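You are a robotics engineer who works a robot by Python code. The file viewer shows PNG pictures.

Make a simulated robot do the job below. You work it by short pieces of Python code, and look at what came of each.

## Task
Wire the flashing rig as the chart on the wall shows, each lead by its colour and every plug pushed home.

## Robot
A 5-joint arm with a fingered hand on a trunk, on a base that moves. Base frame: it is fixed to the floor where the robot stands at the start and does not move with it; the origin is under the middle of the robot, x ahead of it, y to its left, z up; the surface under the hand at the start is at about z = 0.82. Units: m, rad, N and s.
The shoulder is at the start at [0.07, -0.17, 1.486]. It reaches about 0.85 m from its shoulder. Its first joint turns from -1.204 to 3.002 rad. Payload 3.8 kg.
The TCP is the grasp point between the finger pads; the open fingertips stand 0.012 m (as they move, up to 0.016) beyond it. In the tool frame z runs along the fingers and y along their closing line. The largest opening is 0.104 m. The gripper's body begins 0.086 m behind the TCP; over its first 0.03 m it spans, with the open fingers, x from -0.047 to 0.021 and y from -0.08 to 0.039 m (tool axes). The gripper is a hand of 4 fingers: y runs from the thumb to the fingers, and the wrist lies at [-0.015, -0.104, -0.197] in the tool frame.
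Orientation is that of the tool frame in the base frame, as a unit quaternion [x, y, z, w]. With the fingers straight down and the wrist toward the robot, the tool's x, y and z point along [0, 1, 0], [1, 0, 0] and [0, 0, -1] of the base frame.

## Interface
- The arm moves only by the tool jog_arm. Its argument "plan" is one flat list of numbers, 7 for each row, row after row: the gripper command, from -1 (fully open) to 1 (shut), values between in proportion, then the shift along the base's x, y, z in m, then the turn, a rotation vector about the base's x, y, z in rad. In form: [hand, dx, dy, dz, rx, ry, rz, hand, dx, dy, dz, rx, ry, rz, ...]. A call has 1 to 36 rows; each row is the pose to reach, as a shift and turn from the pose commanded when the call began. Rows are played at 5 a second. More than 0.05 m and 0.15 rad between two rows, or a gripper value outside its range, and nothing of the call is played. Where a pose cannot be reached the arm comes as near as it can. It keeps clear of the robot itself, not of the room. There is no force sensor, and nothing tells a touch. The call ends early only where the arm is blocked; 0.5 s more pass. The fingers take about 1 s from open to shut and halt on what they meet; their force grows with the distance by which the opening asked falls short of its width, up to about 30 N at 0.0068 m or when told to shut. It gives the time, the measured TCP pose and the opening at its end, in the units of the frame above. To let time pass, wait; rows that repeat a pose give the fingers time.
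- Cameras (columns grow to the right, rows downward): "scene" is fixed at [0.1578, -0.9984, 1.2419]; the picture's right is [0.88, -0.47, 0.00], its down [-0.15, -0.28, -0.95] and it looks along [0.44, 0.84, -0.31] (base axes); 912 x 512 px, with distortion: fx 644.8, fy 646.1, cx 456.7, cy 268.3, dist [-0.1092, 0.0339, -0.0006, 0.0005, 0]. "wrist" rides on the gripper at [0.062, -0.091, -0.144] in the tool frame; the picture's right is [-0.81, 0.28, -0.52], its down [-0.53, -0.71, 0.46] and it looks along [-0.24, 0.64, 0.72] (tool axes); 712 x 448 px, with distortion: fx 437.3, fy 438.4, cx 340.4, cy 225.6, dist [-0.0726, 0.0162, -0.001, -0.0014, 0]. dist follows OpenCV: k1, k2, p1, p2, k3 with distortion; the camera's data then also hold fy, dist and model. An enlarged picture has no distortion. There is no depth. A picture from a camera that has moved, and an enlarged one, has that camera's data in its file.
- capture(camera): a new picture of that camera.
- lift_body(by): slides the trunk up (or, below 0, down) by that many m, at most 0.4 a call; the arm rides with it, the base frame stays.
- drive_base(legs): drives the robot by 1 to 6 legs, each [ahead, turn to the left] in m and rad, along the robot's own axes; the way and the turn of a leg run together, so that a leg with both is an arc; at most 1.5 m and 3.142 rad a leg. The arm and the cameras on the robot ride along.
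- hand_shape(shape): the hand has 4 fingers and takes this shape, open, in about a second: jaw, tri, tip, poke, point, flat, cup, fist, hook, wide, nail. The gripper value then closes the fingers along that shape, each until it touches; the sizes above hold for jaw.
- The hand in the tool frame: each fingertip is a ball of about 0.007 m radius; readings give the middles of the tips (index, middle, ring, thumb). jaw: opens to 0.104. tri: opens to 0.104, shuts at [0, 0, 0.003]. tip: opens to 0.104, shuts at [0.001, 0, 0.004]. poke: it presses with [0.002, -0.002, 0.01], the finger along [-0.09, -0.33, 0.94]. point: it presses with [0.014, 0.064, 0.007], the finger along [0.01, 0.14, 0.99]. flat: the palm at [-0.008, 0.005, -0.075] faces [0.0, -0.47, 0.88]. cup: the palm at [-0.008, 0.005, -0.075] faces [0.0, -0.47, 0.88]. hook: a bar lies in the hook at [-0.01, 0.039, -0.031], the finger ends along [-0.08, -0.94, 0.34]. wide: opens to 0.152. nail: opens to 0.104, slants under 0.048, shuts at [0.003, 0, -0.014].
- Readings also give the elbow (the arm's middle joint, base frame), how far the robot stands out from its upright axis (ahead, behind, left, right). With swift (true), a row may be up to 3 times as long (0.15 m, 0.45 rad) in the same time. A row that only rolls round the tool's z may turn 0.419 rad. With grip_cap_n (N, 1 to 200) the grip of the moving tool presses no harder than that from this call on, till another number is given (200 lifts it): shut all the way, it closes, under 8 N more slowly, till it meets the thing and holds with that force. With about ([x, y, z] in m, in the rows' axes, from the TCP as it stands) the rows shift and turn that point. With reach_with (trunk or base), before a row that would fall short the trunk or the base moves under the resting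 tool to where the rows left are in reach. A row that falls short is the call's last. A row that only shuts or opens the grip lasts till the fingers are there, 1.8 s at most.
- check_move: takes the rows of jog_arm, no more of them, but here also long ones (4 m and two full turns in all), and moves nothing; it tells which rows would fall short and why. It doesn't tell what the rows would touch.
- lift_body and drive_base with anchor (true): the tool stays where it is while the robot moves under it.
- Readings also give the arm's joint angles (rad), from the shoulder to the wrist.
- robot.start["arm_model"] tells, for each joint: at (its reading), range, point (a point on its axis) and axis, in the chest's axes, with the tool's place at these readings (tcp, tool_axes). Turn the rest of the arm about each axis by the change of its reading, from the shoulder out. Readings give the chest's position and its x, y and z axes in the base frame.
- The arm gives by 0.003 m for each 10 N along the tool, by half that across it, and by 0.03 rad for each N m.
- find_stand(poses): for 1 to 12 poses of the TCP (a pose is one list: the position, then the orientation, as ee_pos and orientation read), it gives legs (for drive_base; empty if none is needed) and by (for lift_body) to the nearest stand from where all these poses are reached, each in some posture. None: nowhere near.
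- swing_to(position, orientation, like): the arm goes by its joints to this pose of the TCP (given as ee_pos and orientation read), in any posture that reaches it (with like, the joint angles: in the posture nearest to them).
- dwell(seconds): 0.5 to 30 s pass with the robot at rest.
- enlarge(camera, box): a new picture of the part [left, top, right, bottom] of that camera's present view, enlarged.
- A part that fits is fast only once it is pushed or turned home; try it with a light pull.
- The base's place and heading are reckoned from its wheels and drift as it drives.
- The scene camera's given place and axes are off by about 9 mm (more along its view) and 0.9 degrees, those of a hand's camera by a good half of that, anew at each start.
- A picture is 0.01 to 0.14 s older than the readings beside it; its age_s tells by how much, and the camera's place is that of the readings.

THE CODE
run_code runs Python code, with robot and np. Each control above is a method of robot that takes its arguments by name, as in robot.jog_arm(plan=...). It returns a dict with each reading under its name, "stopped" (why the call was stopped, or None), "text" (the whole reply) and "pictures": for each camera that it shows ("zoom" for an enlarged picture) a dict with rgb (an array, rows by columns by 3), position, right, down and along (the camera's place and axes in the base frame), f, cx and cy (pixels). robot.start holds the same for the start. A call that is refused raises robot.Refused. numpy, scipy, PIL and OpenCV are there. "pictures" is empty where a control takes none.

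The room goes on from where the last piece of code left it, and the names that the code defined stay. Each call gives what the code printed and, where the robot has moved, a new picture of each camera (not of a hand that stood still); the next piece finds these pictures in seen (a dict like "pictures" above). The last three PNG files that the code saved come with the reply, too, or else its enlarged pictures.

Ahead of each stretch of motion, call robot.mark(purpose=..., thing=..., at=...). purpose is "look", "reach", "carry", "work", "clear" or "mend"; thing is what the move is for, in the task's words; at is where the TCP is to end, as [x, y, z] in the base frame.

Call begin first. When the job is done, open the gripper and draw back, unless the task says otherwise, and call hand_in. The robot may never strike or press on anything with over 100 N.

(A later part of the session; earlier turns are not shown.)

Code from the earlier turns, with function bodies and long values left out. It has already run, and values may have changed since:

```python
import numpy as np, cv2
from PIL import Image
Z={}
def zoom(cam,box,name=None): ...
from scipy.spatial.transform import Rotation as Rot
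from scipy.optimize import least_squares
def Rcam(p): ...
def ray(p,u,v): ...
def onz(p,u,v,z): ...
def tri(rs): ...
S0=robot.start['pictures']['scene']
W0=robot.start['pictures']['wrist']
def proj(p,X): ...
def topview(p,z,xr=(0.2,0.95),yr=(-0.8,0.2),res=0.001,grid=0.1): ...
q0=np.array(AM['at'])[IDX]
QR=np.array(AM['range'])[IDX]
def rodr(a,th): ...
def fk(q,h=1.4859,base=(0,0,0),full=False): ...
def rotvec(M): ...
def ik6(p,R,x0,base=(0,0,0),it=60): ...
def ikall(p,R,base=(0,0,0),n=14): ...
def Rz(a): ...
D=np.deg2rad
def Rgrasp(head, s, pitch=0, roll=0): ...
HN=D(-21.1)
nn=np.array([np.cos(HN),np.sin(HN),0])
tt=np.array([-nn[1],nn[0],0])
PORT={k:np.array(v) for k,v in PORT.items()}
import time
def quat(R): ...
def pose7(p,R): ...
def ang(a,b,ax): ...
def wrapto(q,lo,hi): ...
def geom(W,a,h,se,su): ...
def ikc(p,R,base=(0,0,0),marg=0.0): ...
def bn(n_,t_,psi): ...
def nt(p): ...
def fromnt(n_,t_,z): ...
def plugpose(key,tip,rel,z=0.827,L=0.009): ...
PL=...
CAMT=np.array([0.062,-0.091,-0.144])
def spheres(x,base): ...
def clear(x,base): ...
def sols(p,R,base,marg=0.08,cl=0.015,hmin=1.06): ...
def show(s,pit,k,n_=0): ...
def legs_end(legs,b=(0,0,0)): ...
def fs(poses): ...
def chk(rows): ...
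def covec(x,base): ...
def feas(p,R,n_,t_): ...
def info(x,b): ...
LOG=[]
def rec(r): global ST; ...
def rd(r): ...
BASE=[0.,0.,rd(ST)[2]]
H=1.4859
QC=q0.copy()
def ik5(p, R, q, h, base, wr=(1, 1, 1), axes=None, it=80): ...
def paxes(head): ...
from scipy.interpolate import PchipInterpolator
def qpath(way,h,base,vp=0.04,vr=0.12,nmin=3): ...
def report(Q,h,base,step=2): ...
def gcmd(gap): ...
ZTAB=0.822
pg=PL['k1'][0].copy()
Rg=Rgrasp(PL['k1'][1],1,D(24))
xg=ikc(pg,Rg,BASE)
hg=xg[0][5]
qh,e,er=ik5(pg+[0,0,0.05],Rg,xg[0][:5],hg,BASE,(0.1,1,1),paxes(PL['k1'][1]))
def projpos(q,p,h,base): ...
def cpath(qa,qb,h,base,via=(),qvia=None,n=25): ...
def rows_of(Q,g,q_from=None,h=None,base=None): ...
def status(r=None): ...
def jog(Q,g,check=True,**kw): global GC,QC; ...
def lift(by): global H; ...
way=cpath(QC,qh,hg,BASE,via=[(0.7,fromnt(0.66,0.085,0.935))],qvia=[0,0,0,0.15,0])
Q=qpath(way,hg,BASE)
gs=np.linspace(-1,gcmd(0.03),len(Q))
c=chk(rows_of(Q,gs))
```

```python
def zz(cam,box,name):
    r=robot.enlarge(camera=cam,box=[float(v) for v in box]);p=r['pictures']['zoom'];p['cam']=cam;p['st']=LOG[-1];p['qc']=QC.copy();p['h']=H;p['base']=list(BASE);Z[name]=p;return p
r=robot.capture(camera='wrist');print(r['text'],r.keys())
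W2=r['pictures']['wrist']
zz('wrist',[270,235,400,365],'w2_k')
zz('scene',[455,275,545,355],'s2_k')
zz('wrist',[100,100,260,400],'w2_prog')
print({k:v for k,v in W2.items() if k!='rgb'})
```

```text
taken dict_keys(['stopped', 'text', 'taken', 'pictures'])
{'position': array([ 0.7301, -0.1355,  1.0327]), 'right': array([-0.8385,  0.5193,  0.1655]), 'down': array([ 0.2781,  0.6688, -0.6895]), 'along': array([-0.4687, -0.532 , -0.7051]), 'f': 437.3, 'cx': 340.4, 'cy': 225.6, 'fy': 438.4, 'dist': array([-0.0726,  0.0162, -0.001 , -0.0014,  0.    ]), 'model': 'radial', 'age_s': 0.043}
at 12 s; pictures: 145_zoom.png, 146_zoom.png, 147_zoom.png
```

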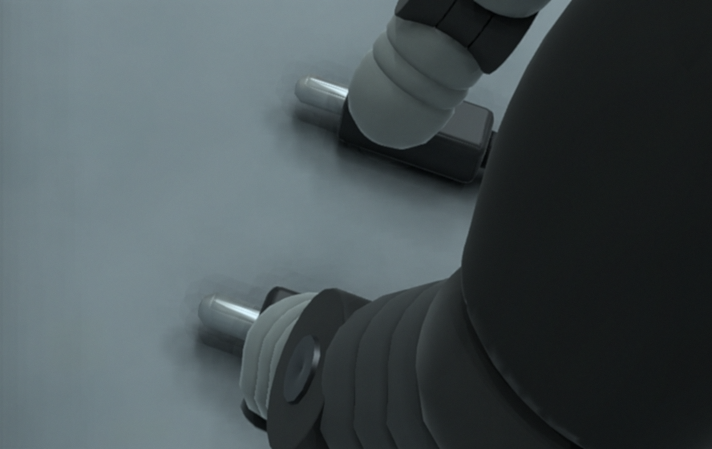

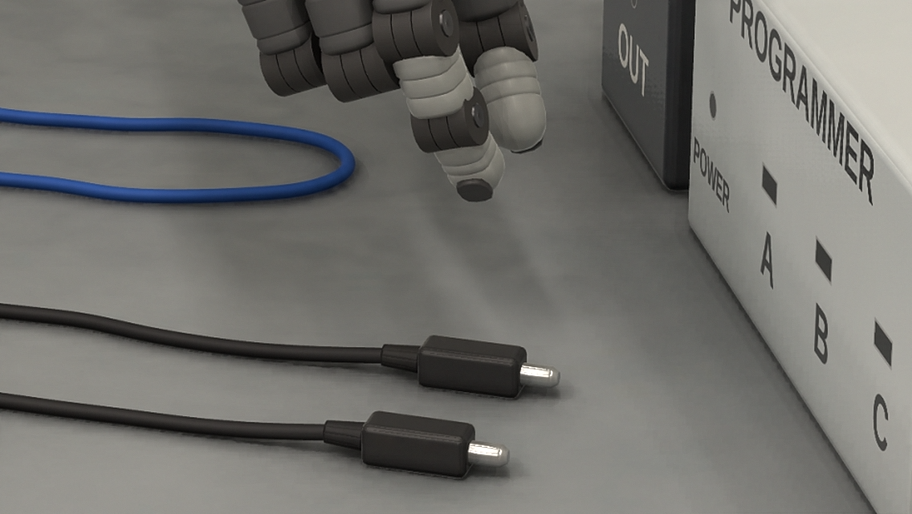

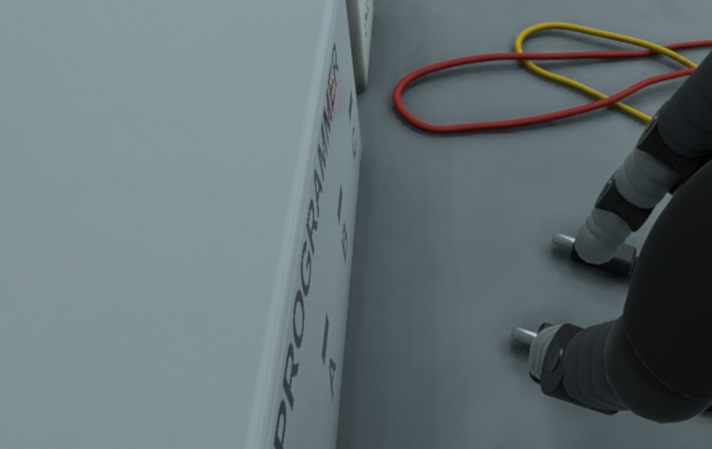

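```python
for k,p in Z.items():
    if 'cam' not in p:
        p['cam']='scene' if abs(p['position'][1]+0.9984)<1e-3 else 'wrist'
        p['st']=LOG[2] if k.startswith('w1') else LOG[0]
    p.setdefault('stand',0 if p['st']['t']<2 else 1)
S0.update(cam='scene',st=LOG[0],stand=0);W0.update(cam='wrist',st=LOG[0],stand=0);Z['S0']=S0;Z['W0']=W0
STAND=1
def zz(cam,box,name):
    r=robot.enlarge(camera=cam,box=[float(v) for v in box]);p=r['pictures']['zoom'];p.update(cam=cam,st=LOG[-1],qc=QC.copy(),h=H,base=list(BASE),stand=STAND);Z[name]=p;return p
def tipw(st,i):
    R=Rot.from_quat(st['orientation']).as_matrix();return np.array(st['ee_pos'])+R@np.array(st['fingertips'][i])
def crop(p,box,sc=4,pts=(),name='crop.png',circ=()):
    x0,y0,x1,y1=[int(v) for v in box];im=np.ascontiguousarray(p['rgb'][y0:y1,x0:x1]);im=cv2.resize(im,None,fx=sc,fy=sc,interpolation=cv2.INTER_CUBIC)
    for u,v in pts: cv2.drawMarker(im,(int((u-x0+.5)*sc),int((v-y0+.5)*sc)),(255,0,255),cv2.MARKER_CROSS,10,1)
    for u,v,r in circ: cv2.circle(im,(int((u-x0+.5)*sc),int((v-y0+.5)*sc)),int(r*sc),(0,255,0),1)
    if name: Image.fromarray(im).save(name)
    return im
for k in ('w2_k','s2_k'):
    p=Z[k];C=[]
    for i in (0,3):
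        X=tipw(p['st'],i);uv=proj(p,X)[0];d=np.linalg.norm(X-p['position']);C.append((*uv,0.007*p['f']/d));print(k,i,uv,d,0.007*p['f']/d)
    crop(p,[150,0,600,448] if k[0]=='w' else [380,20,620,230],2 if k[0]=='w' else 4,circ=C,name=k+'.png')
```

```text
w2_k 0 [415.537  129.9698] 0.19534653654388795 53.704049150843474
w2_k 3 [320.6728 419.3444] 0.17454253131248768 60.105121205202934
s2_k 0 [452.0234 191.5863] 0.9824509491384547 29.43566803549853
s2_k 3 [497.5338 144.4732] 1.0208232449144368 28.329194249905562
at 12 s; pictures: w2_k.png, s2_k.png
```

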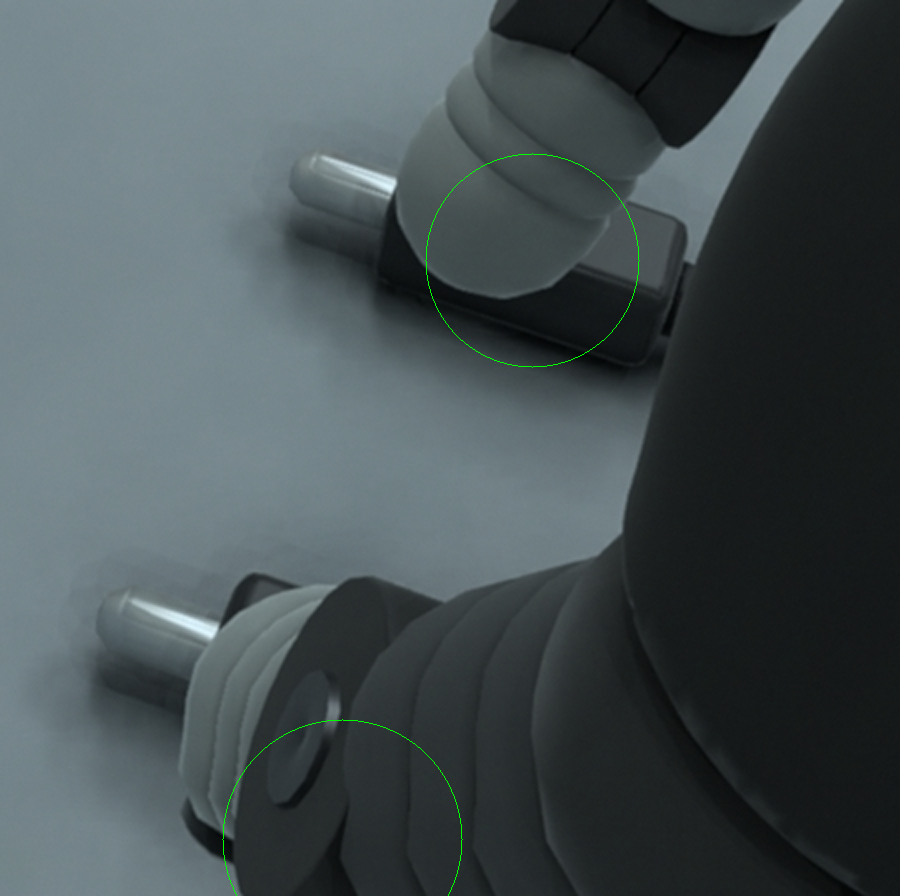

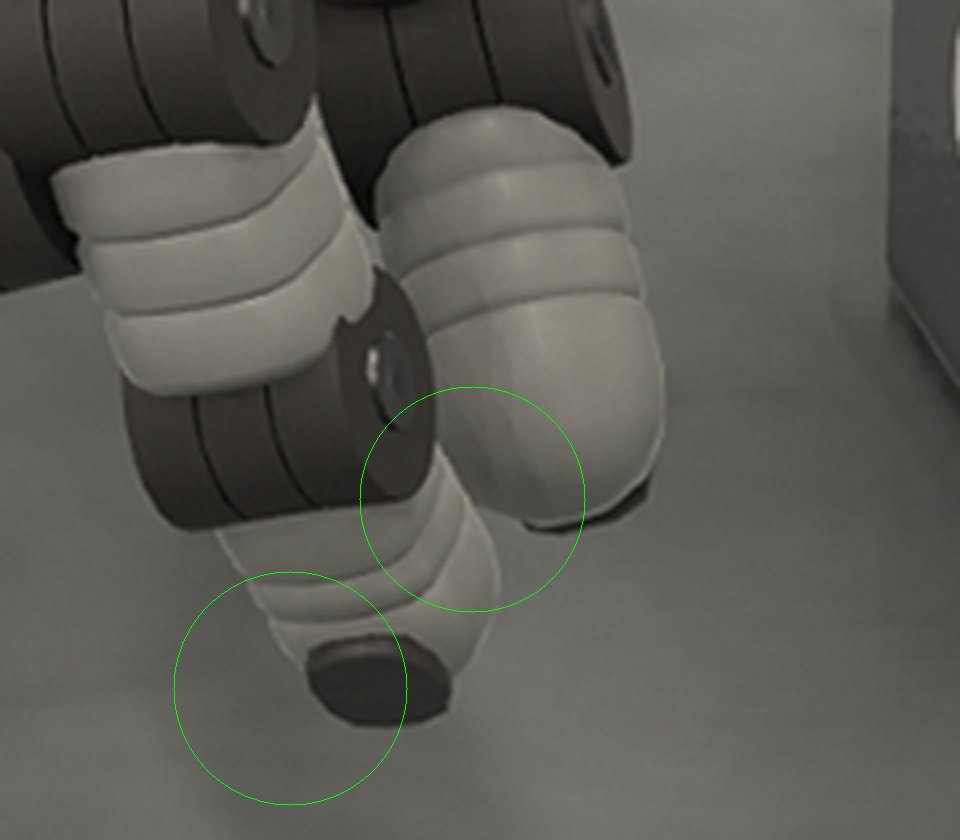

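```python
Z['hand']['st']=LOG[1]
OBS=[]
def ob(key,**kw):
    for n,uv in kw.items(): OBS.append((key,n,np.array(uv[:2],float),uv[2] if len(uv)>2 else 1.5))
ob('s_prog',OUT=(338,146),POWER=(390.5,219),A=(428,272),B=(464,322),C=(504,376))
ob('w_prog',POWER=(231,69),A=(325,177.5),B=(406.5,272),C=(488,365))
ob('w_sup',OUT=(239,28));ob('w1_sup',OUT=(196,274))
ob('s_dock',D1=(245,99),D2=(318,200),D3=(413.5,334))
ob('s_k',k1t=(640,215,3),k2t=(551,353,3),k1r=(325,175,3),k2r=(222,312,3))
ob('w_k',k1t=(431,151),k2t=(489,333),k1r=(230,144),k2r=(285,335))
ob('w2_k',k1t=(198.5,308,2),k2t=(295,88,2),f0=(400.5,96,2))
ob('w2_prog',A=(325.5,336),B=(340.5,203),C=(351,104,2))
ob('s2_k',f0=(475.7,167,2),f3=(516.3,122.5,2),A=(769.5,185),B=(823.5,260),C=(883,341),POWER=(713,105))
ob('hand',f0=(620,410,2),f3=(306,440,2))
ob('s_yr',yCr=(506,94,2),yAr=(417,158,2),rCr=(602,339,2),rAr=(616,392,2))
ob('w_y',yCr=(304,102,2),yAr=(318,316,2));ob('w_red',rCr=(362,54,2),rAr=(467,148,2))
ob('s_b',bCr=(546,220,3),bAr=(442,315,3));ob('w1_b',bCr=(548,173,2),bAr=(434,383,2))
ob('S0',ch1=(770,166,1),ch2=(706,229,1));ob('W0',ch1=(622,97,1),ch2=(481,73,1))
LM={}
CAL={'w':np.zeros(6),'s':np.zeros(6),'stand':{0:np.zeros(3)},'pe':{}}
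def standT(k,cal):
    v=cal['stand'].get(k,np.zeros(3));return Rz(v[2]),np.array([v[0],v[1],0])
def stkey(st): return st['t']
def o2w(X,st,stand,cal):
    Rs,ts=standT(stand,cal);return Rs@(X+cal['pe'].get(stkey(st),np.zeros(3)))+ts
def truecam(p,cal=None):
    cal=CAL if cal is None else cal
    Rn=Rcam(p);U,_,Vt=np.linalg.svd(Rn);Rn=U@Vt;d=cal['w'] if p['cam']=='wrist' else cal['s']
    R=Rn@Rot.from_rotvec(d[3:]).as_matrix();o=np.array(p['position'])+Rn@d[:3]
    if p['cam']=='wrist':
        o=o2w(o,p['st'],p['stand'],cal);R=standT(p['stand'],cal)[0]@R
    q=dict(p);q.update(position=o,right=R[:,0],down=R[:,1],along=R[:,2]);return q
EXTRA=[]
def bundle(verbose=True):
    names=sorted({o[1] for o in OBS if o[1] not in('f0','f3')})
    for n in names:
        if n not in LM:
            rs=[ray(truecam(Z[k]),*uv) for k,m,uv,s in OBS if m==n]
            LM[n]=PORT[n].copy() if n in PORT else (tri(rs)[0] if len(rs)>1 else rs[0][0]+rs[0][1]*0.2)
    stands_=sorted({Z[o[0]]['stand'] for o in OBS}-{0});sts=sorted({stkey(Z[o[0]]['st']) for o in OBS if Z[o[0]]['cam']=='wrist' or o[1] in('f0','f3')})
    def unpack(x):
        cal={'w':x[:6],'s':x[6:12],'stand':{0:np.zeros(3)},'pe':{}};i=12
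        for k in stands_: cal['stand'][k]=x[i:i+3];i+=3
        for k in sts: cal['pe'][k]=x[i:i+3];i+=3
        return cal,{n:x[i+3*j:i+3*j+3] for j,n in enumerate(names)}
    x0=np.r_[CAL['w'],CAL['s'],np.ravel([CAL['stand'].get(k,np.zeros(3)) for k in stands_]),np.ravel([CAL['pe'].get(k,np.zeros(3)) for k in sts]),np.ravel([LM[n] for n in names])]
    def res(x,det=False):
        cal,lm=unpack(x);r=[];cams={}
        for k,n,uv,s in OBS:
            if k not in cams: cams[k]=truecam(Z[k],cal)
            X=o2w(tipw(Z[k]['st'],int(n[1])),Z[k]['st'],Z[k]['stand'],cal) if n in('f0','f3') else lm[n]
            r.append((proj(cams[k],X)[0]-uv)/s)
        if det: return r
        r+=[cal['w'][:3]/0.004,cal['w'][3:]/0.007,cal['s'][:3]/0.008,cal['s'][3:]/0.012]
        prev=np.zeros(3)
        for k in stands_: r.append((cal['stand'][k]-prev)/[0.004,0.004,0.01]);prev=cal['stand'][k]
        for k in sts: r.append(cal['pe'][k]/0.0005)
        P=np.array([lm[n] for n in PORT]);dd=P[0]-P[4];dd[2]=0;dd/=np.linalg.norm(dd)
        r.append((P[:,2]-P[:,2].mean())/0.0002);c=np.cross(P-P.mean(0),dd)[:,2];r.append(c/0.0003)
        for f in EXTRA: r.append(np.atleast_1d(f(lm)))
        return np.concatenate(r)
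    so=least_squares(res,x0,x_scale=0.001,loss='soft_l1',f_scale=2.0,max_nfev=25);cal,lm=unpack(so.x)
    keep=dict(CAL['stand']);keep.update(cal['stand']);CAL.update(cal);CAL['stand']=keep;LM.update(lm)
    if verbose:
        print('cost',so.cost,'w',cal['w'],'s',cal['s'],'stands',cal['stand'])
        for o,e in zip(OBS,res(so.x,True)):
            if np.abs(e).max()>2: print('  big',o[0],o[1],e*o[3])
EXTRA.append(lambda lm:(lm['k1t'][2]-lm['k2t'][2])/0.0002)
bundle()
for n,v in LM.items(): print(n,nt(v))
```

```text
cost 10.189744442331211 w [ 0.002   0.0029 -0.0034 -0.0068 -0.0011 -0.006 ] s [-0.0052  0.0065 -0.0152  0.0043  0.0001  0.0009] stands {0: array([0., 0., 0.]), 1: array([ 0.0026, -0.0016,  0.0109])}
A [0.7586 0.0495 0.8669]
B [ 0.7589 -0.0003  0.8668]
C [ 0.7593 -0.05    0.8669]
D1 [ 0.7598 -0.1509  0.8669]
D2 [ 0.7604 -0.2549  0.8669]
D3 [ 0.761  -0.3601  0.8668]
OUT [0.7578 0.2002 0.8668]
POWER [0.7584 0.1079 0.8669]
bAr [0.4119 0.2451 0.8244]
bCr [0.427 0.291 0.824]
ch1 [ 0.9192 -0.2489  1.1338]
ch2 [ 0.9206 -0.1228  1.0305]
k1r [0.6611 0.0476 0.8268]
k1t [0.7019 0.0278 0.8268]
k2r [0.64   0.0044 0.8266]
k2t [ 0.6808 -0.0154  0.8268]
rAr [ 0.4877 -0.1836  0.8249]
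rCr [ 0.4844 -0.1569  0.8247]
yAr [ 0.4328 -0.0497  0.8249]
yCr [ 0.4562 -0.0086  0.8238]
at 12 s; pictures: none, as the robot has not moved
```

```python
print(np.array(ST['ee_pos'])+rd(ST)[4]@CAMT-W2['position'], np.array(LOG[0]['ee_pos'])+rd(LOG[0])[4]@CAMT-W0['position'])
ZTAB=0.8205
PIN=np.array([-0.0002,-0.0004,0.004])
def w2o(X): Rs,ts=standT(STAND,CAL);return Rs.T@(np.array(X)-ts)
def h2o(a): return a-CAL['stand'][STAND][2]
def ikpt(P,R,q,pt,wr,axes,h=None,base=None):
    # put tool point pt at P
    h=H if h is None else h;base=BASE if base is None else base
    Rc=R
    for k in range(5):
        q,e,er=ik5(P-Rc@pt,R,q,h,base,wr,axes);Rc=fk(q,h,base)[1]
    return q,e,er
def line(qa,P1,R1,pt,wr,axes,n,ease=True):
    pa,Ra=fk(qa,H,BASE);P0=pa+Ra@pt;v=rotvec(R1@Ra.T);Q=[];q=qa
    u=np.arange(1,n+1)/n
    if ease: u=0.5*u+0.5*(3*u**2-2*u**3)
    for s in u:
        q,e,er=ikpt(P0+(P1-P0)*s,Rot.from_rotvec(v*s).as_matrix()@Ra,q,pt,wr,axes);Q.append(q)
    print('end err mm %.2f'%(e*1000),'rot',np.round(er,2),'q',np.round(q,2))
    return np.array(Q)
d=LM['k1t']-LM['k1r'];d[2]=0;d/=np.linalg.norm(d);hd=h2o(np.arctan2(d[1],d[0]))
Pg=w2o(LM['k1t']-0.023*d);Pg[2]=ZTAB+0.0085
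Rg=Rgrasp(hd,1,D(24))
print(np.rad2deg(hd),Pg,ikc(Pg-Rg@PIN,Rg,BASE))
Q=line(QC,Pg,Rg,PIN,(1,0.3,0.5),paxes(hd),7)
jog(Q,GC)
zz('wrist',[270,235,400,365],'w3_k');zz('scene',[455,295,545,355],'s3_k')
```

```text
[-0.0005  0.0005  0.    ] [-0.0005  0.001   0.0001]
-47.51954192504385 [ 0.6442 -0.2153  0.829 ] [array([ 0.4377,  0.6278,  0.5041, -1.5607,  2.8867,  1.3884])]
end err mm 0.01 rot [-0.53 -3.74 -0.12] q [ 0.34  0.64  0.71 -1.69  2.94]
t 13.5 stop None gap 0.0287 ee(nt) [0.6764 0.0319 0.8335] ee-fk mm [-0.5  0.5  0.9] rot deg [ 0.03 -0.21 -0.24] dq [-0.    -0.002  0.004 -0.004  0.005] dh -0.0007 tips [0.0007, 0.0217, 0.0037] [0.0011, -0.0222, 0.003]
at 14 s; pictures: scene, wrist, 150_zoom.png, 151_zoom.png
```

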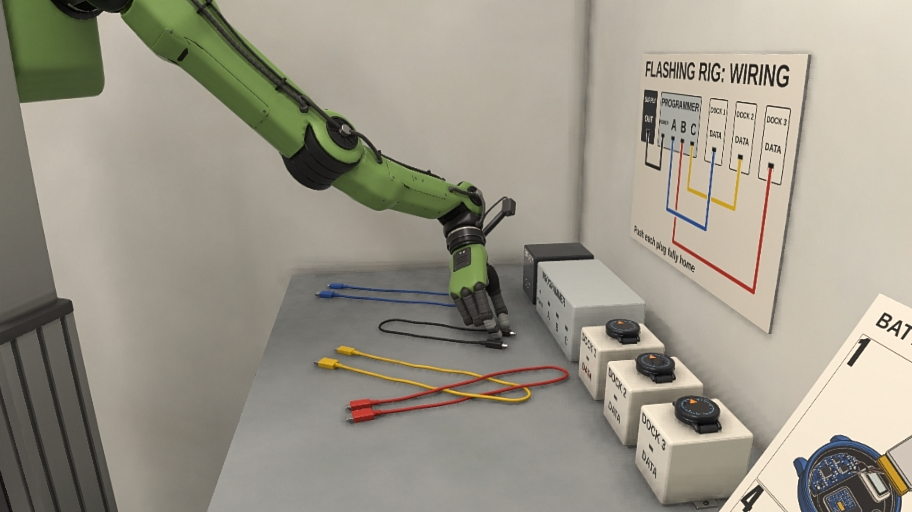

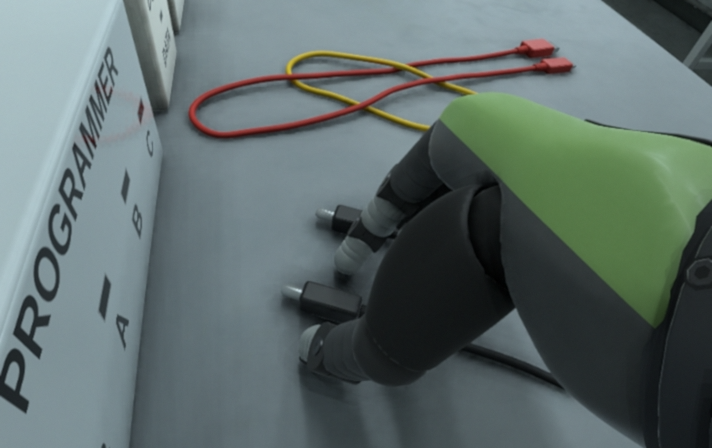

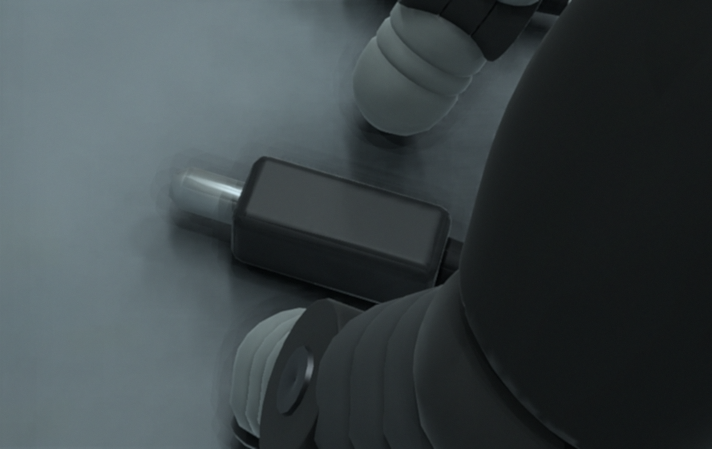

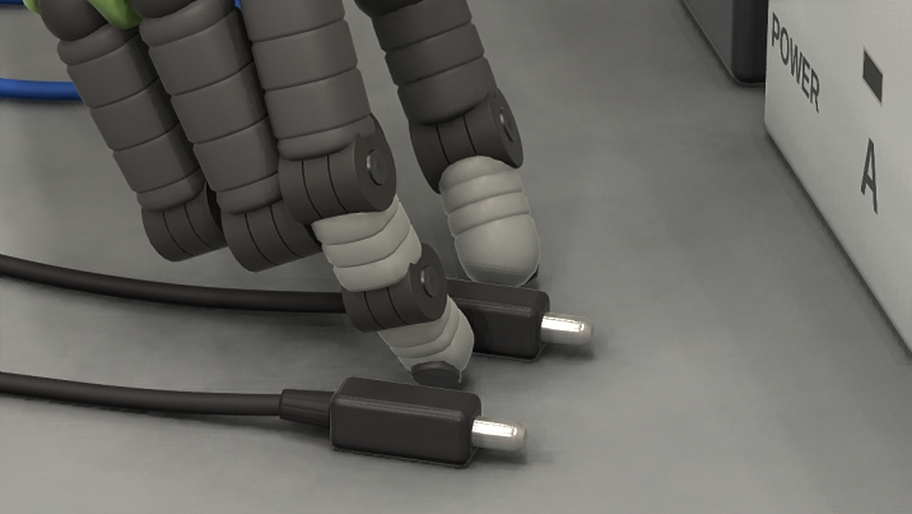

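```python
W3=seen['wrist'];W3.update(cam='wrist',st=LOG[-1],stand=STAND);Z['W3']=W3
ob('w3_k',f0=(406,83,2),k1t=(171,189,2));ob('s3_k',f3=(497,243,3),f0=(433,343,3),k1t=(593,332,2),k2t=(527,437,2),A=(873,74,2))
ob('W3',A=(105,297.5,0.7),B=(125.5,186,0.7),C=(141,111,0.7))
bundle()
def fw(i,st=None): st=ST if st is None else st;return o2w(tipw(st,i),st,STAND,CAL)
d=LM['k1t']-LM['k1r'];d/=np.linalg.norm(d);Ap=paxes(np.arctan2(d[1],d[0]))
for i in (0,3): print(i,1000*Ap.T@(fw(i)-LM['k1t']))
print(LM['k1t'])
```

```text
cost 19.564369294071557 w [ 0.0011  0.0026 -0.0038 -0.0068  0.0005 -0.0067] s [-0.0049  0.0059 -0.0162  0.0034 -0.0001 -0.0004] stands {0: array([0., 0., 0.]), 1: array([ 0.0025, -0.0008,  0.0101])}
  big w2_k f0 [4.2331 1.001 ]
0 [-23.922  -22.7421   4.705 ]
3 [-23.6371  21.1615   5.2016]
[ 0.6653 -0.2265  0.8264]
at 14 s; pictures: none, as the robot has not moved
```

```python
def nudge(dP,n=2,wr=(1,0.3,0.5),head=None,pt=None,dR=None,q=None):
    pt=PIN if pt is None else pt;q=QC if q is None else q
    pa,Ra=fk(q,H,BASE);R1=Ra if dR is None else Rot.from_rotvec(dR).as_matrix()@Ra
    return line(q,pa+Ra@pt+np.array(dP),R1,pt,wr,paxes(h2o(HN) if head is None else head),n)
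Q=nudge(np.array([0,0,-0.0023])+0.0006*d,2,head=hd)
Q=np.r_[Q,Q[-1:],Q[-1:]]
jog(Q,[gcmd(0.024),gcmd(0.018),1,1])
zz('wrist',[270,235,400,365],'w4_k');zz('scene',[455,295,545,355],'s4_k')
```

```text
end err mm 0.00 rot [0.05 0.36 0.01] q [ 0.35  0.64  0.69 -1.68  2.94]
t 15.0 stop None gap 0.0175 ee(nt) [0.6775 0.0299 0.831 ] ee-fk mm [ 0.1 -1.3  0.7] rot deg [ 0.1   0.06 -0.31] dq [ 0.001 -0.001 -0.002 -0.002  0.   ] dh -0.0007 tips [0.0013, 0.0096, 0.0012] [0.0008, -0.0084, -0.0001]
at 15 s; pictures: scene, wrist, 155_zoom.png, 156_zoom.png
```

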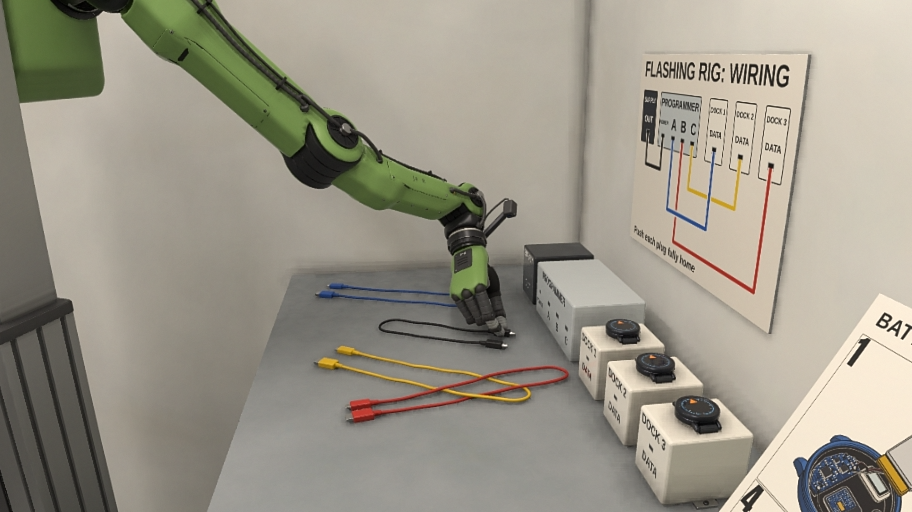

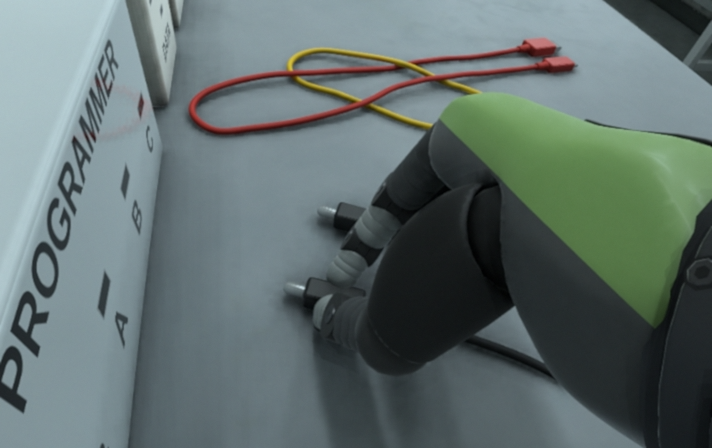

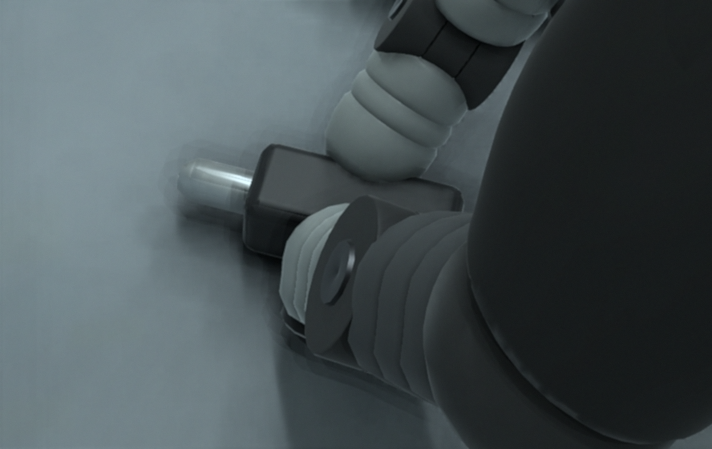

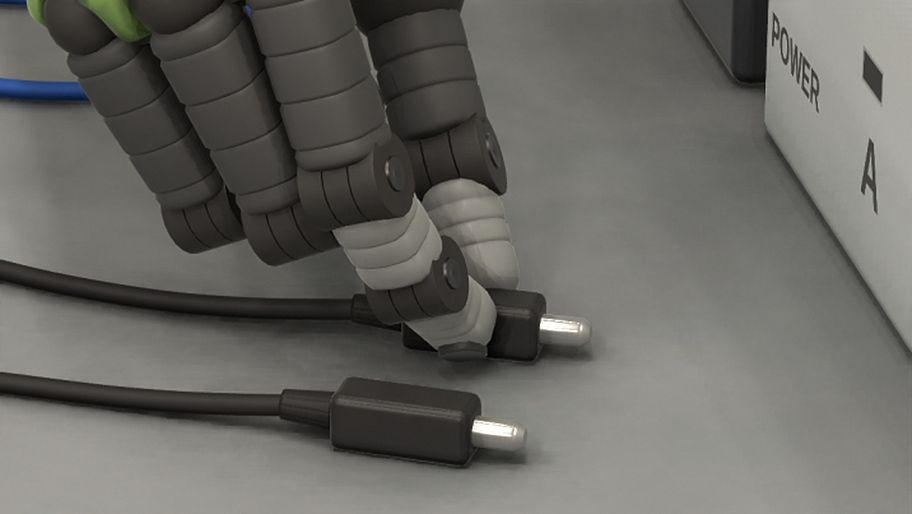

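```python
def boxpts(tip,A,dims):
    L0,L1,w,hh=dims
    return np.array([tip+A@[-x,y*w/2,z*hh/2] for x in (L0,L1) for y in(-1,1) for z in(-1,1)])
EDG=[(0,1),(0,2),(1,3),(2,3),(4,5),(4,6),(5,7),(6,7),(0,4),(1,5),(2,6),(3,7)]
def overlay(key,box,sc,boxes=(),pts=(),fing=True,name=None):
    p=Z[key];c=truecam(p);C=[]
    if fing:
        for i in (0,3):
            X=o2w(tipw(p['st'],i),p['st'],p['stand'],CAL);uv=proj(c,X)[0];C.append((*uv,0.007*p['f']/np.linalg.norm(X-c['position'])))
    im=crop(p,box,sc,pts=[proj(c,X)[0] for X in pts],circ=C,name=None)
    for B in boxes:
        uv=((proj(c,B)-box[:2]+.5)*sc).astype(int)
        for a,b in EDG: cv2.line(im,tuple(map(int,uv[a])),tuple(map(int,uv[b])),(255,160,0),1)
    if name: Image.fromarray(im).save(name)
    return im
for i in (0,3): print(i,1000*Ap.T@(fw(i)-LM['k1t']))
B=boxpts(LM['k1t'],Ap,(0.009,0.034,0.012,0.012))
overlay('w4_k',[150,40,500,400],2,[B],name='a.png');overlay('s4_k',[340,160,620,400],3,[B],name='b.png')
print(ST['text'])
```

```text
0 [-22.4018 -11.5111   4.1615]
3 [-23.317    6.5019   4.9581]
t: 15.0
ee_pos: [0.6428, -0.216, 0.831]
orientation: [0.888, -0.394, 0.214, 0.099]
finger_gap: 0.0175
shape: tip
fingertips: [[0.0013, 0.0096, 0.0012], [-0.0081, -0.003, -0.0583], [-0.0248, -0.0058, -0.0652], [0.0008, -0.0084, -0.0001]]
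joint angles: [0.354, 0.639, 0.0, 0.689, 0.0, -1.679, 2.937]
elbow: [0.3996, -0.1193, 1.1225]
joints allow a turn about the tool's z of: [0.0, 0.0]
trunk travel left (down, up): [-0.819, 0.121]
robot x, y, heading: [-0.0022, 0.0004, 0.797]
stands out: [0.464, 0.272, 0.309, 0.623]
chest position: [0.0002, -0.0004, 1.3662]
chest axes: [[0.6971, 0.7169, 0.0001], [-0.7169, 0.6971, 0.0], [-0.0001, -0.0001, 1.0]]
at 15 s; pictures: a.png, b.png
```

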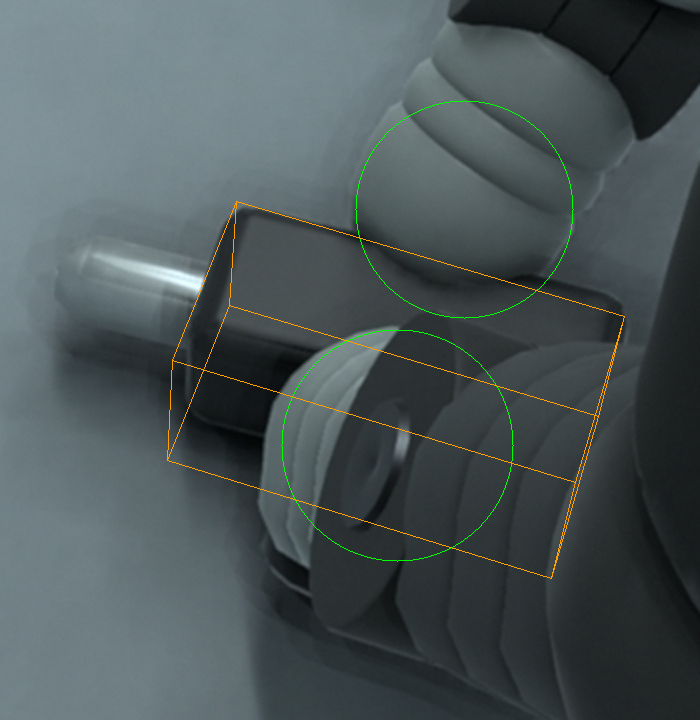

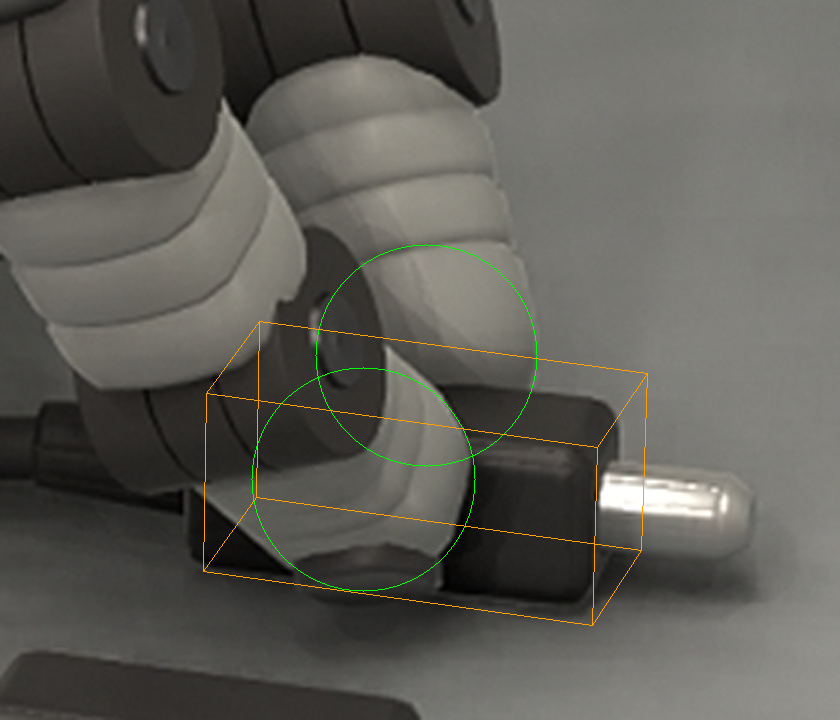

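```python
robot.mark(purpose='carry',thing='black lead, first plug, to SUPPLY OUT',at=[float(v) for v in w2o(LM['OUT']-0.03*nn)])
Q=nudge([0,0,0.012],3,head=hd,wr=(0.3,1,1))
jog(Q,1)
zz('wrist',[270,235,400,365],'w5_k');zz('scene',[455,295,545,355],'s5_k')
```

```text
end err mm 0.00 rot [-1.2  -0.07 -0.01] q [ 0.34  0.65  0.74 -1.73  2.92]
t 15.9 stop None gap 0.0172 ee(nt) [0.6779 0.031  0.8432] ee-fk mm [ 0.5 -0.3  0.9] rot deg [ 0.13 -0.23 -0.19] dq [ 0.    -0.001  0.002  0.002  0.005] dh -0.0007 tips [0.0021, 0.0097, 0.0024] [0.0008, -0.0084, -0.0001]
at 16 s; pictures: scene, wrist, 160_zoom.png, 161_zoom.png
```

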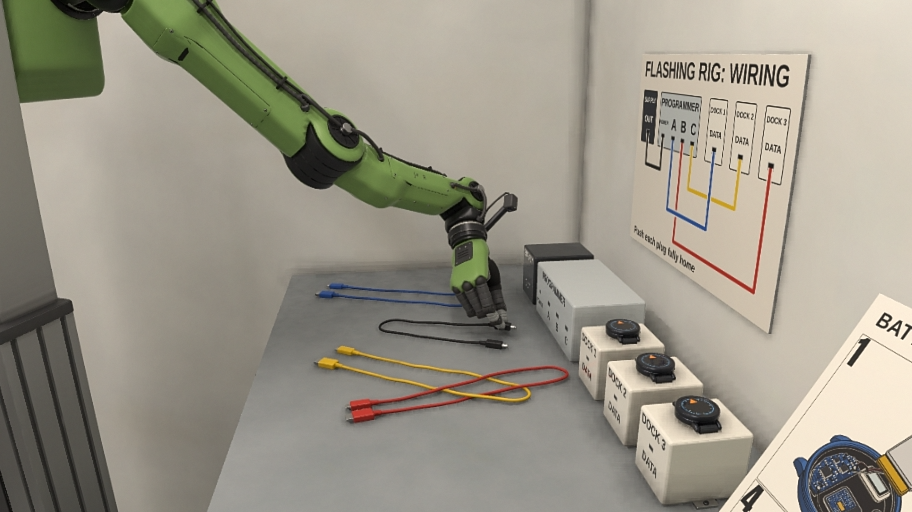

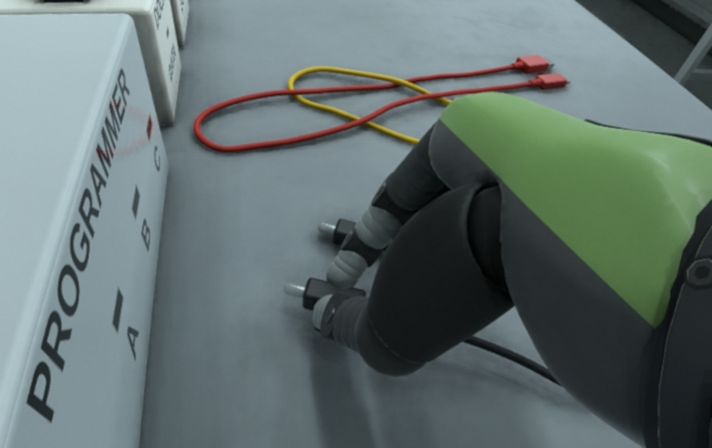

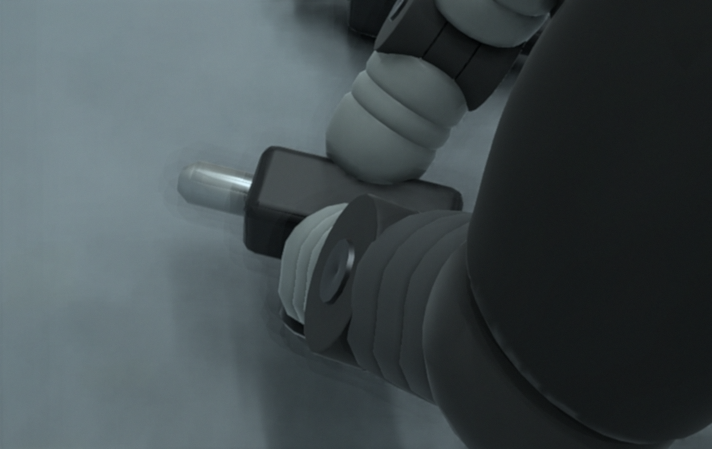

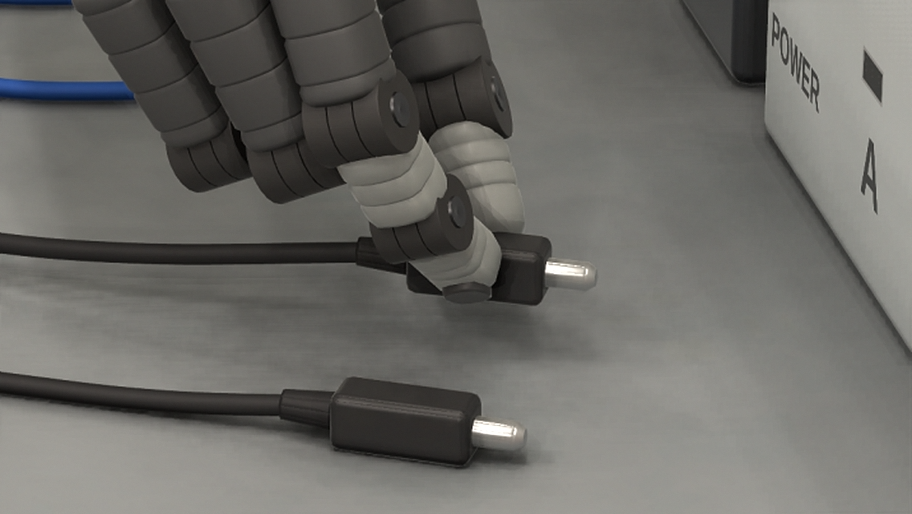

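```python
def toolw(st=None,stand=None):
    st=ST if st is None else st;stand=STAND if stand is None else stand
    return o2w(np.array(st['ee_pos']),st,stand,CAL),standT(stand,CAL)[0]@Rot.from_quat(st['orientation']).as_matrix()
X,e=tri([ray(truecam(Z['w5_k']),178.5,182),ray(truecam(Z['s5_k']),597,276)]);print(X,e)
pw,Rw=toolw();Rw4=toolw(Z['w4_k']['st'])[1]
HT=Rw.T@(X-pw);HA=Rw4.T@Ap
Xr,e=tri([ray(truecam(Z['w5_k']),248,194),ray(truecam(Z['s5_k']),548,271)]);print('axis from pin',(X-Xr)/np.linalg.norm(X-Xr),(Rw@HA)[:,0],np.linalg.norm(X-Xr))
print(HT,HA)
B=boxpts(X,Rw@HA,(0.009,0.034,0.010,0.010))
overlay('w5_k',[150,100,500,300],2,[B],pts=[X],fing=False,name='a.png');overlay('s5_k',[340,200,620,330],3,[B],pts=[X,X-0.045*(Rw@HA)[:,0]],fing=False,name='b.png')
def rigaxes():
    P=np.array([LM[n] for n in PORT]);dd=P[0]-P[4];dd[2]=0;dd/=np.linalg.norm(dd);return np.arctan2(-dd[0],dd[1])
HN2=rigaxes();print(np.rad2deg(HN2))
def inspose(port,back,q,wr=(1,1,1),roll=0,h=None,off=(0,0)):
    hn=h2o(rigaxes());A=paxes(hn);R=rodr(A[:,0],roll)@A@HA.T
    P=w2o(LM[port])+A@[-back,off[0],off[1]]
    return ikpt(P,R,q,HT,wr,A,h=h)
for back in (0.02,0.008,0,-0.009):
    q,e,er=inspose('OUT',back,np.array([0.6,0.6,0.6,-1.3,2.6]),(0.01,1,1));print(back,q,e,er,clear(np.r_[q,H],BASE))
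```

```text
[ 0.6659 -0.2264  0.8376] [0.00012691684948096355, 0.0001269168494808384]
axis from pin [ 0.7694 -0.6384 -0.0216] [ 0.6839 -0.7296  0.0053] 0.008978965891153143
[ 0.0192 -0.0015  0.0163] [[ 0.8888 -0.0029  0.4584]
 [-0.0069 -0.9999  0.0072]
 [ 0.4583 -0.0096 -0.8887]]
-20.702014527492828
0.02 [ 0.3943  0.6006  0.9701 -1.5198  2.6877] 1.0908140648261104e-07 [16.5767  0.001   0.0003] 0.0672931627226484
0.008 [ 0.4325  0.608   0.8992 -1.4748  2.6685] 1.074754400651584e-07 [17.0498  0.001   0.0004] 0.05562117917969752
0 [ 0.4598  0.6128  0.8486 -1.442   2.6553] 1.0650079539566172e-07 [17.4488  0.0009  0.0004] 0.047875411749026674
-0.009 [ 0.4927  0.6182  0.7877 -1.4018  2.64  ] 1.0545306453799348e-07 [17.9895  0.0008  0.0005] 0.039205181453787825
at 16 s; pictures: a.png, b.png
```

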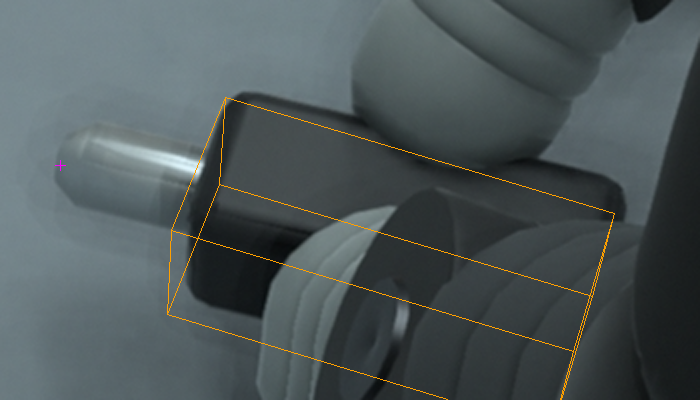

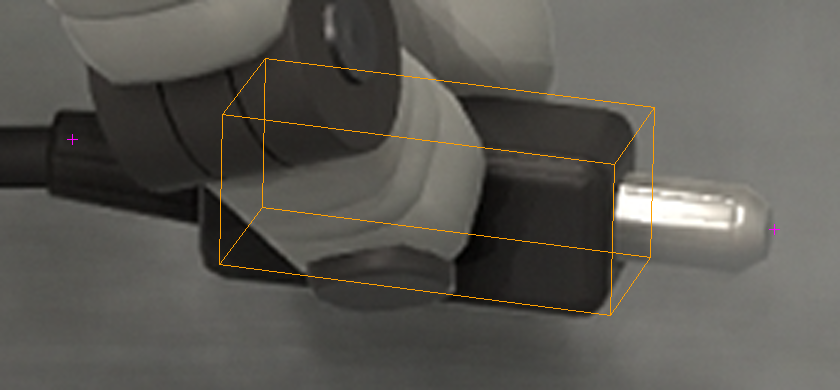

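```python
from scipy.ndimage import map_coordinates,gaussian_filter
_s=[]
for el in np.linspace(-np.pi/2,np.pi/2,7):
    for az in np.linspace(0,2*np.pi,12,endpoint=False): _s.append([np.cos(el)*np.cos(az),np.cos(el)*np.sin(az),np.sin(el)])
SPH=np.unique(np.round(_s,6),axis=0);TH=np.linspace(0,2*np.pi,20,endpoint=False)
DIM={'k':dict(Lt=9,Lb=26,W=10,T=10,r=1.3,tw=5.2,th=5.2,ch=1.2,Lr=11,r1=3.2,r2=2.5),
     'A':dict(Lt=9,Lb=25,W=16,T=8.5,r=1.3,tw=12,th=4.5,ch=1.0,Lr=10,r1=3.0,r2=2.4),
     'C':dict(Lt=7,Lb=25,W=12.5,T=7.5,r=1.3,tw=8.3,th=2.8,ch=0.8,Lr=10,r1=3.0,r2=2.4)}
def parts(kind,D_=None):
    d=DIM[kind] if D_ is None else D_;r=d['r']
    c=np.array([[x,y*(d['W']/2-r),z*(d['T']/2-r)] for x in(-d['Lt']-r,-d['Lt']-d['Lb']+r) for y in(-1,1) for z in(-1,1)])
    body=(c[:,None]+r*SPH[None]).reshape(-1,3)
    ring=lambda x,a:np.c_[np.full(len(TH),x),a*np.cos(TH),a*np.sin(TH)]
    rect=lambda x,a,b:np.array([[x,y*a,z*b] for y in(-1,1) for z in(-1,1)])
    if kind=='k': tip=np.r_[ring(0,d['tw']/2-d['ch']),ring(-d['ch']*1.3,d['tw']/2),ring(-d['Lt'],d['tw']/2)]
    else: tip=np.r_[rect(0,d['tw']/2-d['ch'],d['th']/2-d['ch']),rect(-d['ch']*1.6,d['tw']/2,d['th']/2),rect(-d['Lt'],d['tw']/2,d['th']/2)]
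    x=-d['Lt']-d['Lb'];rel=np.r_[ring(x,d['r1']),ring(x-d['Lr'],d['r2'])]
    return [tip/1000,body/1000,rel/1000]
from scipy.spatial import ConvexHull
def hulls(c,X,A,P):
    out=[]
    for v in P:
        uv=proj(c,X+v@A.T);hh=ConvexHull(uv);out.append((uv[hh.vertices],hh.equations))
    return out
def sdist(hl,pts): return (pts@hl[1][:,:2].T+hl[1][:,2]).max(1)
def edgepts(key,c,X,A,P,srch,mask,step=5,thr=2.0):
    p=Z[key]
    if 'g' not in p: p['g']=np.stack([gaussian_filter(p['rgb'][...,i].astype(np.float32),0.8) for i in range(3)])
    HL=hulls(c,X,A,P);out=[]
    for j,(V,E) in enumerate(HL):
        Vc=np.r_[V,V[:1]];L=np.r_[0,np.cumsum(np.linalg.norm(np.diff(Vc,axis=0),axis=1))]
        for s in np.arange(0,L[-1],step):
            i=np.searchsorted(L,s,'right')-1;tv=(Vc[i+1]-Vc[i])/(L[i+1]-L[i]);pt=Vc[i]+tv*(s-L[i]);nv=np.array([tv[1],-tv[0]])
            if any(sdist(HL[m],pt[None])[0]<3 for m in range(3) if m!=j): continue
            if mask is not None and not mask(pt): continue
            o=np.arange(-srch-1,srch+1.01,0.5);S=pt+o[:,None]*nv
            if S.min()<1 or S[:,0].max()>p['rgb'].shape[1]-2 or S[:,1].max()>p['rgb'].shape[0]-2: continue
            I=np.stack([map_coordinates(p['g'][ch],[S[:,1],S[:,0]],order=1) for ch in range(3)],1)
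            g=np.linalg.norm(I[3:]-I[:-3],axis=1)/1.5/np.sqrt(3);oo=(o[3:]+o[:-3])/2
            m=np.argmax(g*np.exp(-0.5*(oo/(0.9*srch))**2))
            if g[m]<thr or m==0 or m==len(g)-1: continue
            w=g[m-1:m+2]**4;out.append((j,*(pt+nv*(oo[m-1:m+2]@w/w.sum()))))
    return np.array(out).reshape(-1,3)
def notin(*polys):
    ps=[np.array(p,np.float32) if len(p)!=4 or np.ndim(p)==2 else np.array([[p[0],p[1]],[p[2],p[1]],[p[2],p[3]],[p[0],p[3]]],np.float32) for p in polys]
    return lambda pt: all(cv2.pointPolygonTest(q,(float(pt[0]),float(pt[1])),False)<0 for q in ps)
def fitplug(kind,views,X,A,free=(),flat=None,srch=(8,5,3,3),prior=(0.004,0.15),show='fit.png',shift=False):
    # views: {key:mask}; flat: z of the axis if it lies on the bench
    X=np.array(X,float);A=np.array(A);X0,A0=X.copy(),A.copy();Dm=dict(DIM[kind]);keys=list(views);cams={k:truecam(Z[k]) for k in keys};sh={k:np.zeros(2) for k in keys}
    def cam(k,s): c=dict(cams[k]);c['cx']+=s[0];c['cy']+=s[1];return c
    for sr in srch:
        P=parts(kind,Dm);EP={k:edgepts(k,cam(k,sh[k]),X,A,P,sr,views[k]) for k in keys}
        def un(x):
            d=dict(Dm);d.update({n:Dm[n]+x[6+i]*1000 for i,n in enumerate(free)});i=6+len(free)
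            s={k:(sh[k]+x[i+2*j:i+2*j+2]*3000 if shift else sh[k]) for j,k in enumerate(keys)}
            return X+x[:3],A@Rot.from_rotvec(x[3:6]*30).as_matrix(),d,s
        def res(x,only=False):
            Xn,An,d,s=un(x);P=parts(kind,d);r=[]
            for k in keys:
                HL=hulls(cam(k,s[k]),Xn,An,P)
                for j in range(3):
                    m=EP[k][:,0]==j
                    if m.any(): r.append(sdist(HL[j],EP[k][m,1:]))
            if only: return np.concatenate(r)
            r+=[(Xn-X0)/prior[0],rotvec(A0.T@An)/prior[1],np.array([(d[n]-DIM[kind][n])/1.5 for n in free])]
            if shift: r+=[s[k]/3 for k in keys]
            if flat is not None:
                r+=[An[2,:2]/0.001]
                if flat: r+=[np.array([(Xn[2]-flat)/0.0001])]
            return np.concatenate(r)
        so=least_squares(res,np.zeros(6+len(free)+(2*len(keys) if shift else 0)),x_scale=1e-4,diff_step=None,loss='cauchy',f_scale=1.0,max_nfev=15,jac=lambda x:np.array([(res(x+1e-5*e)-res(x-1e-5*e))/2e-5 for e in np.eye(len(x))]).T)
        rr=res(so.x,True);X,A,Dm,sh=un(so.x)
    print('fit',kind,'n',len(rr),'med|r| %.2f'%np.median(np.abs(rr)),'tip',nt(X),'head %.2f pitch %.2f roll %.2f'%(np.rad2deg(np.arctan2(A[1,0],A[0,0])-rigaxes()),np.rad2deg(np.arcsin(A[2,0])),np.rad2deg(np.arcsin(A[2,1]))),{n:round(float(Dm[n]),2) for n in free})
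    if show:
        ims=[]
        for k in keys:
            HL=hulls(cam(k,sh[k]),X,A,parts(kind,Dm));al=np.concatenate([h_[0] for h_ in HL]);lo=np.maximum(al.min(0)-20,0).astype(int);hi=np.minimum(al.max(0)+20,Z[k]['rgb'].shape[1::-1]).astype(int)
            sc=min(640/(hi-lo)[0],330/(hi-lo)[1]);im=cv2.resize(np.ascontiguousarray(Z[k]['rgb'][lo[1]:hi[1],lo[0]:hi[0]]),None,fx=sc,fy=sc,interpolation=cv2.INTER_CUBIC)
            for V,E in HL: cv2.polylines(im,[np.round(((V-lo+.5)*sc-.5)*16).astype(np.int32)],True,(0,255,0),1,cv2.LINE_AA,4)
            for j,u,v in EP[k]: cv2.circle(im,(int((u-lo[0]+.5)*sc),int((v-lo[1]+.5)*sc)),1,(255,0,255),-1)
            cv=np.zeros((335,645,3),np.uint8);cv[:im.shape[0],:im.shape[1]]=im;ims.append(cv)
        if len(ims)>2 and len(ims)%2: ims.append(0*ims[0])
        Image.fromarray(np.vstack([np.hstack(ims[i:i+2]) for i in range(0,len(ims),2)])).save(show)
    return X,A,Dm
t0=time.time()
Xk,Ak,Dk=fitplug('k',{'s_k':None,'w_k':None,'w3_k':notin([340,280,712,448],[462,0,712,448]),'s2_k':None},LM['k1t'],Ap,free=('Lt','Lb','W','T','r','tw','Lr','r1','r2'),flat=0,shift=True)
print(time.time()-t0)
```

```text
fit k n 412 med|r| 0.24 tip [0.702  0.028  0.8268] head -26.07 pitch 0.19 roll 0.00 {'Lt': 9.2, 'Lb': 25.79, 'W': 10.99, 'T': 10.59, 'r': 1.88, 'tw': 5.26, 'Lr': 10.07, 'r1': 3.5, 'r2': 2.7}
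8.566900491714478
at 16 s; pictures: fit.png
```

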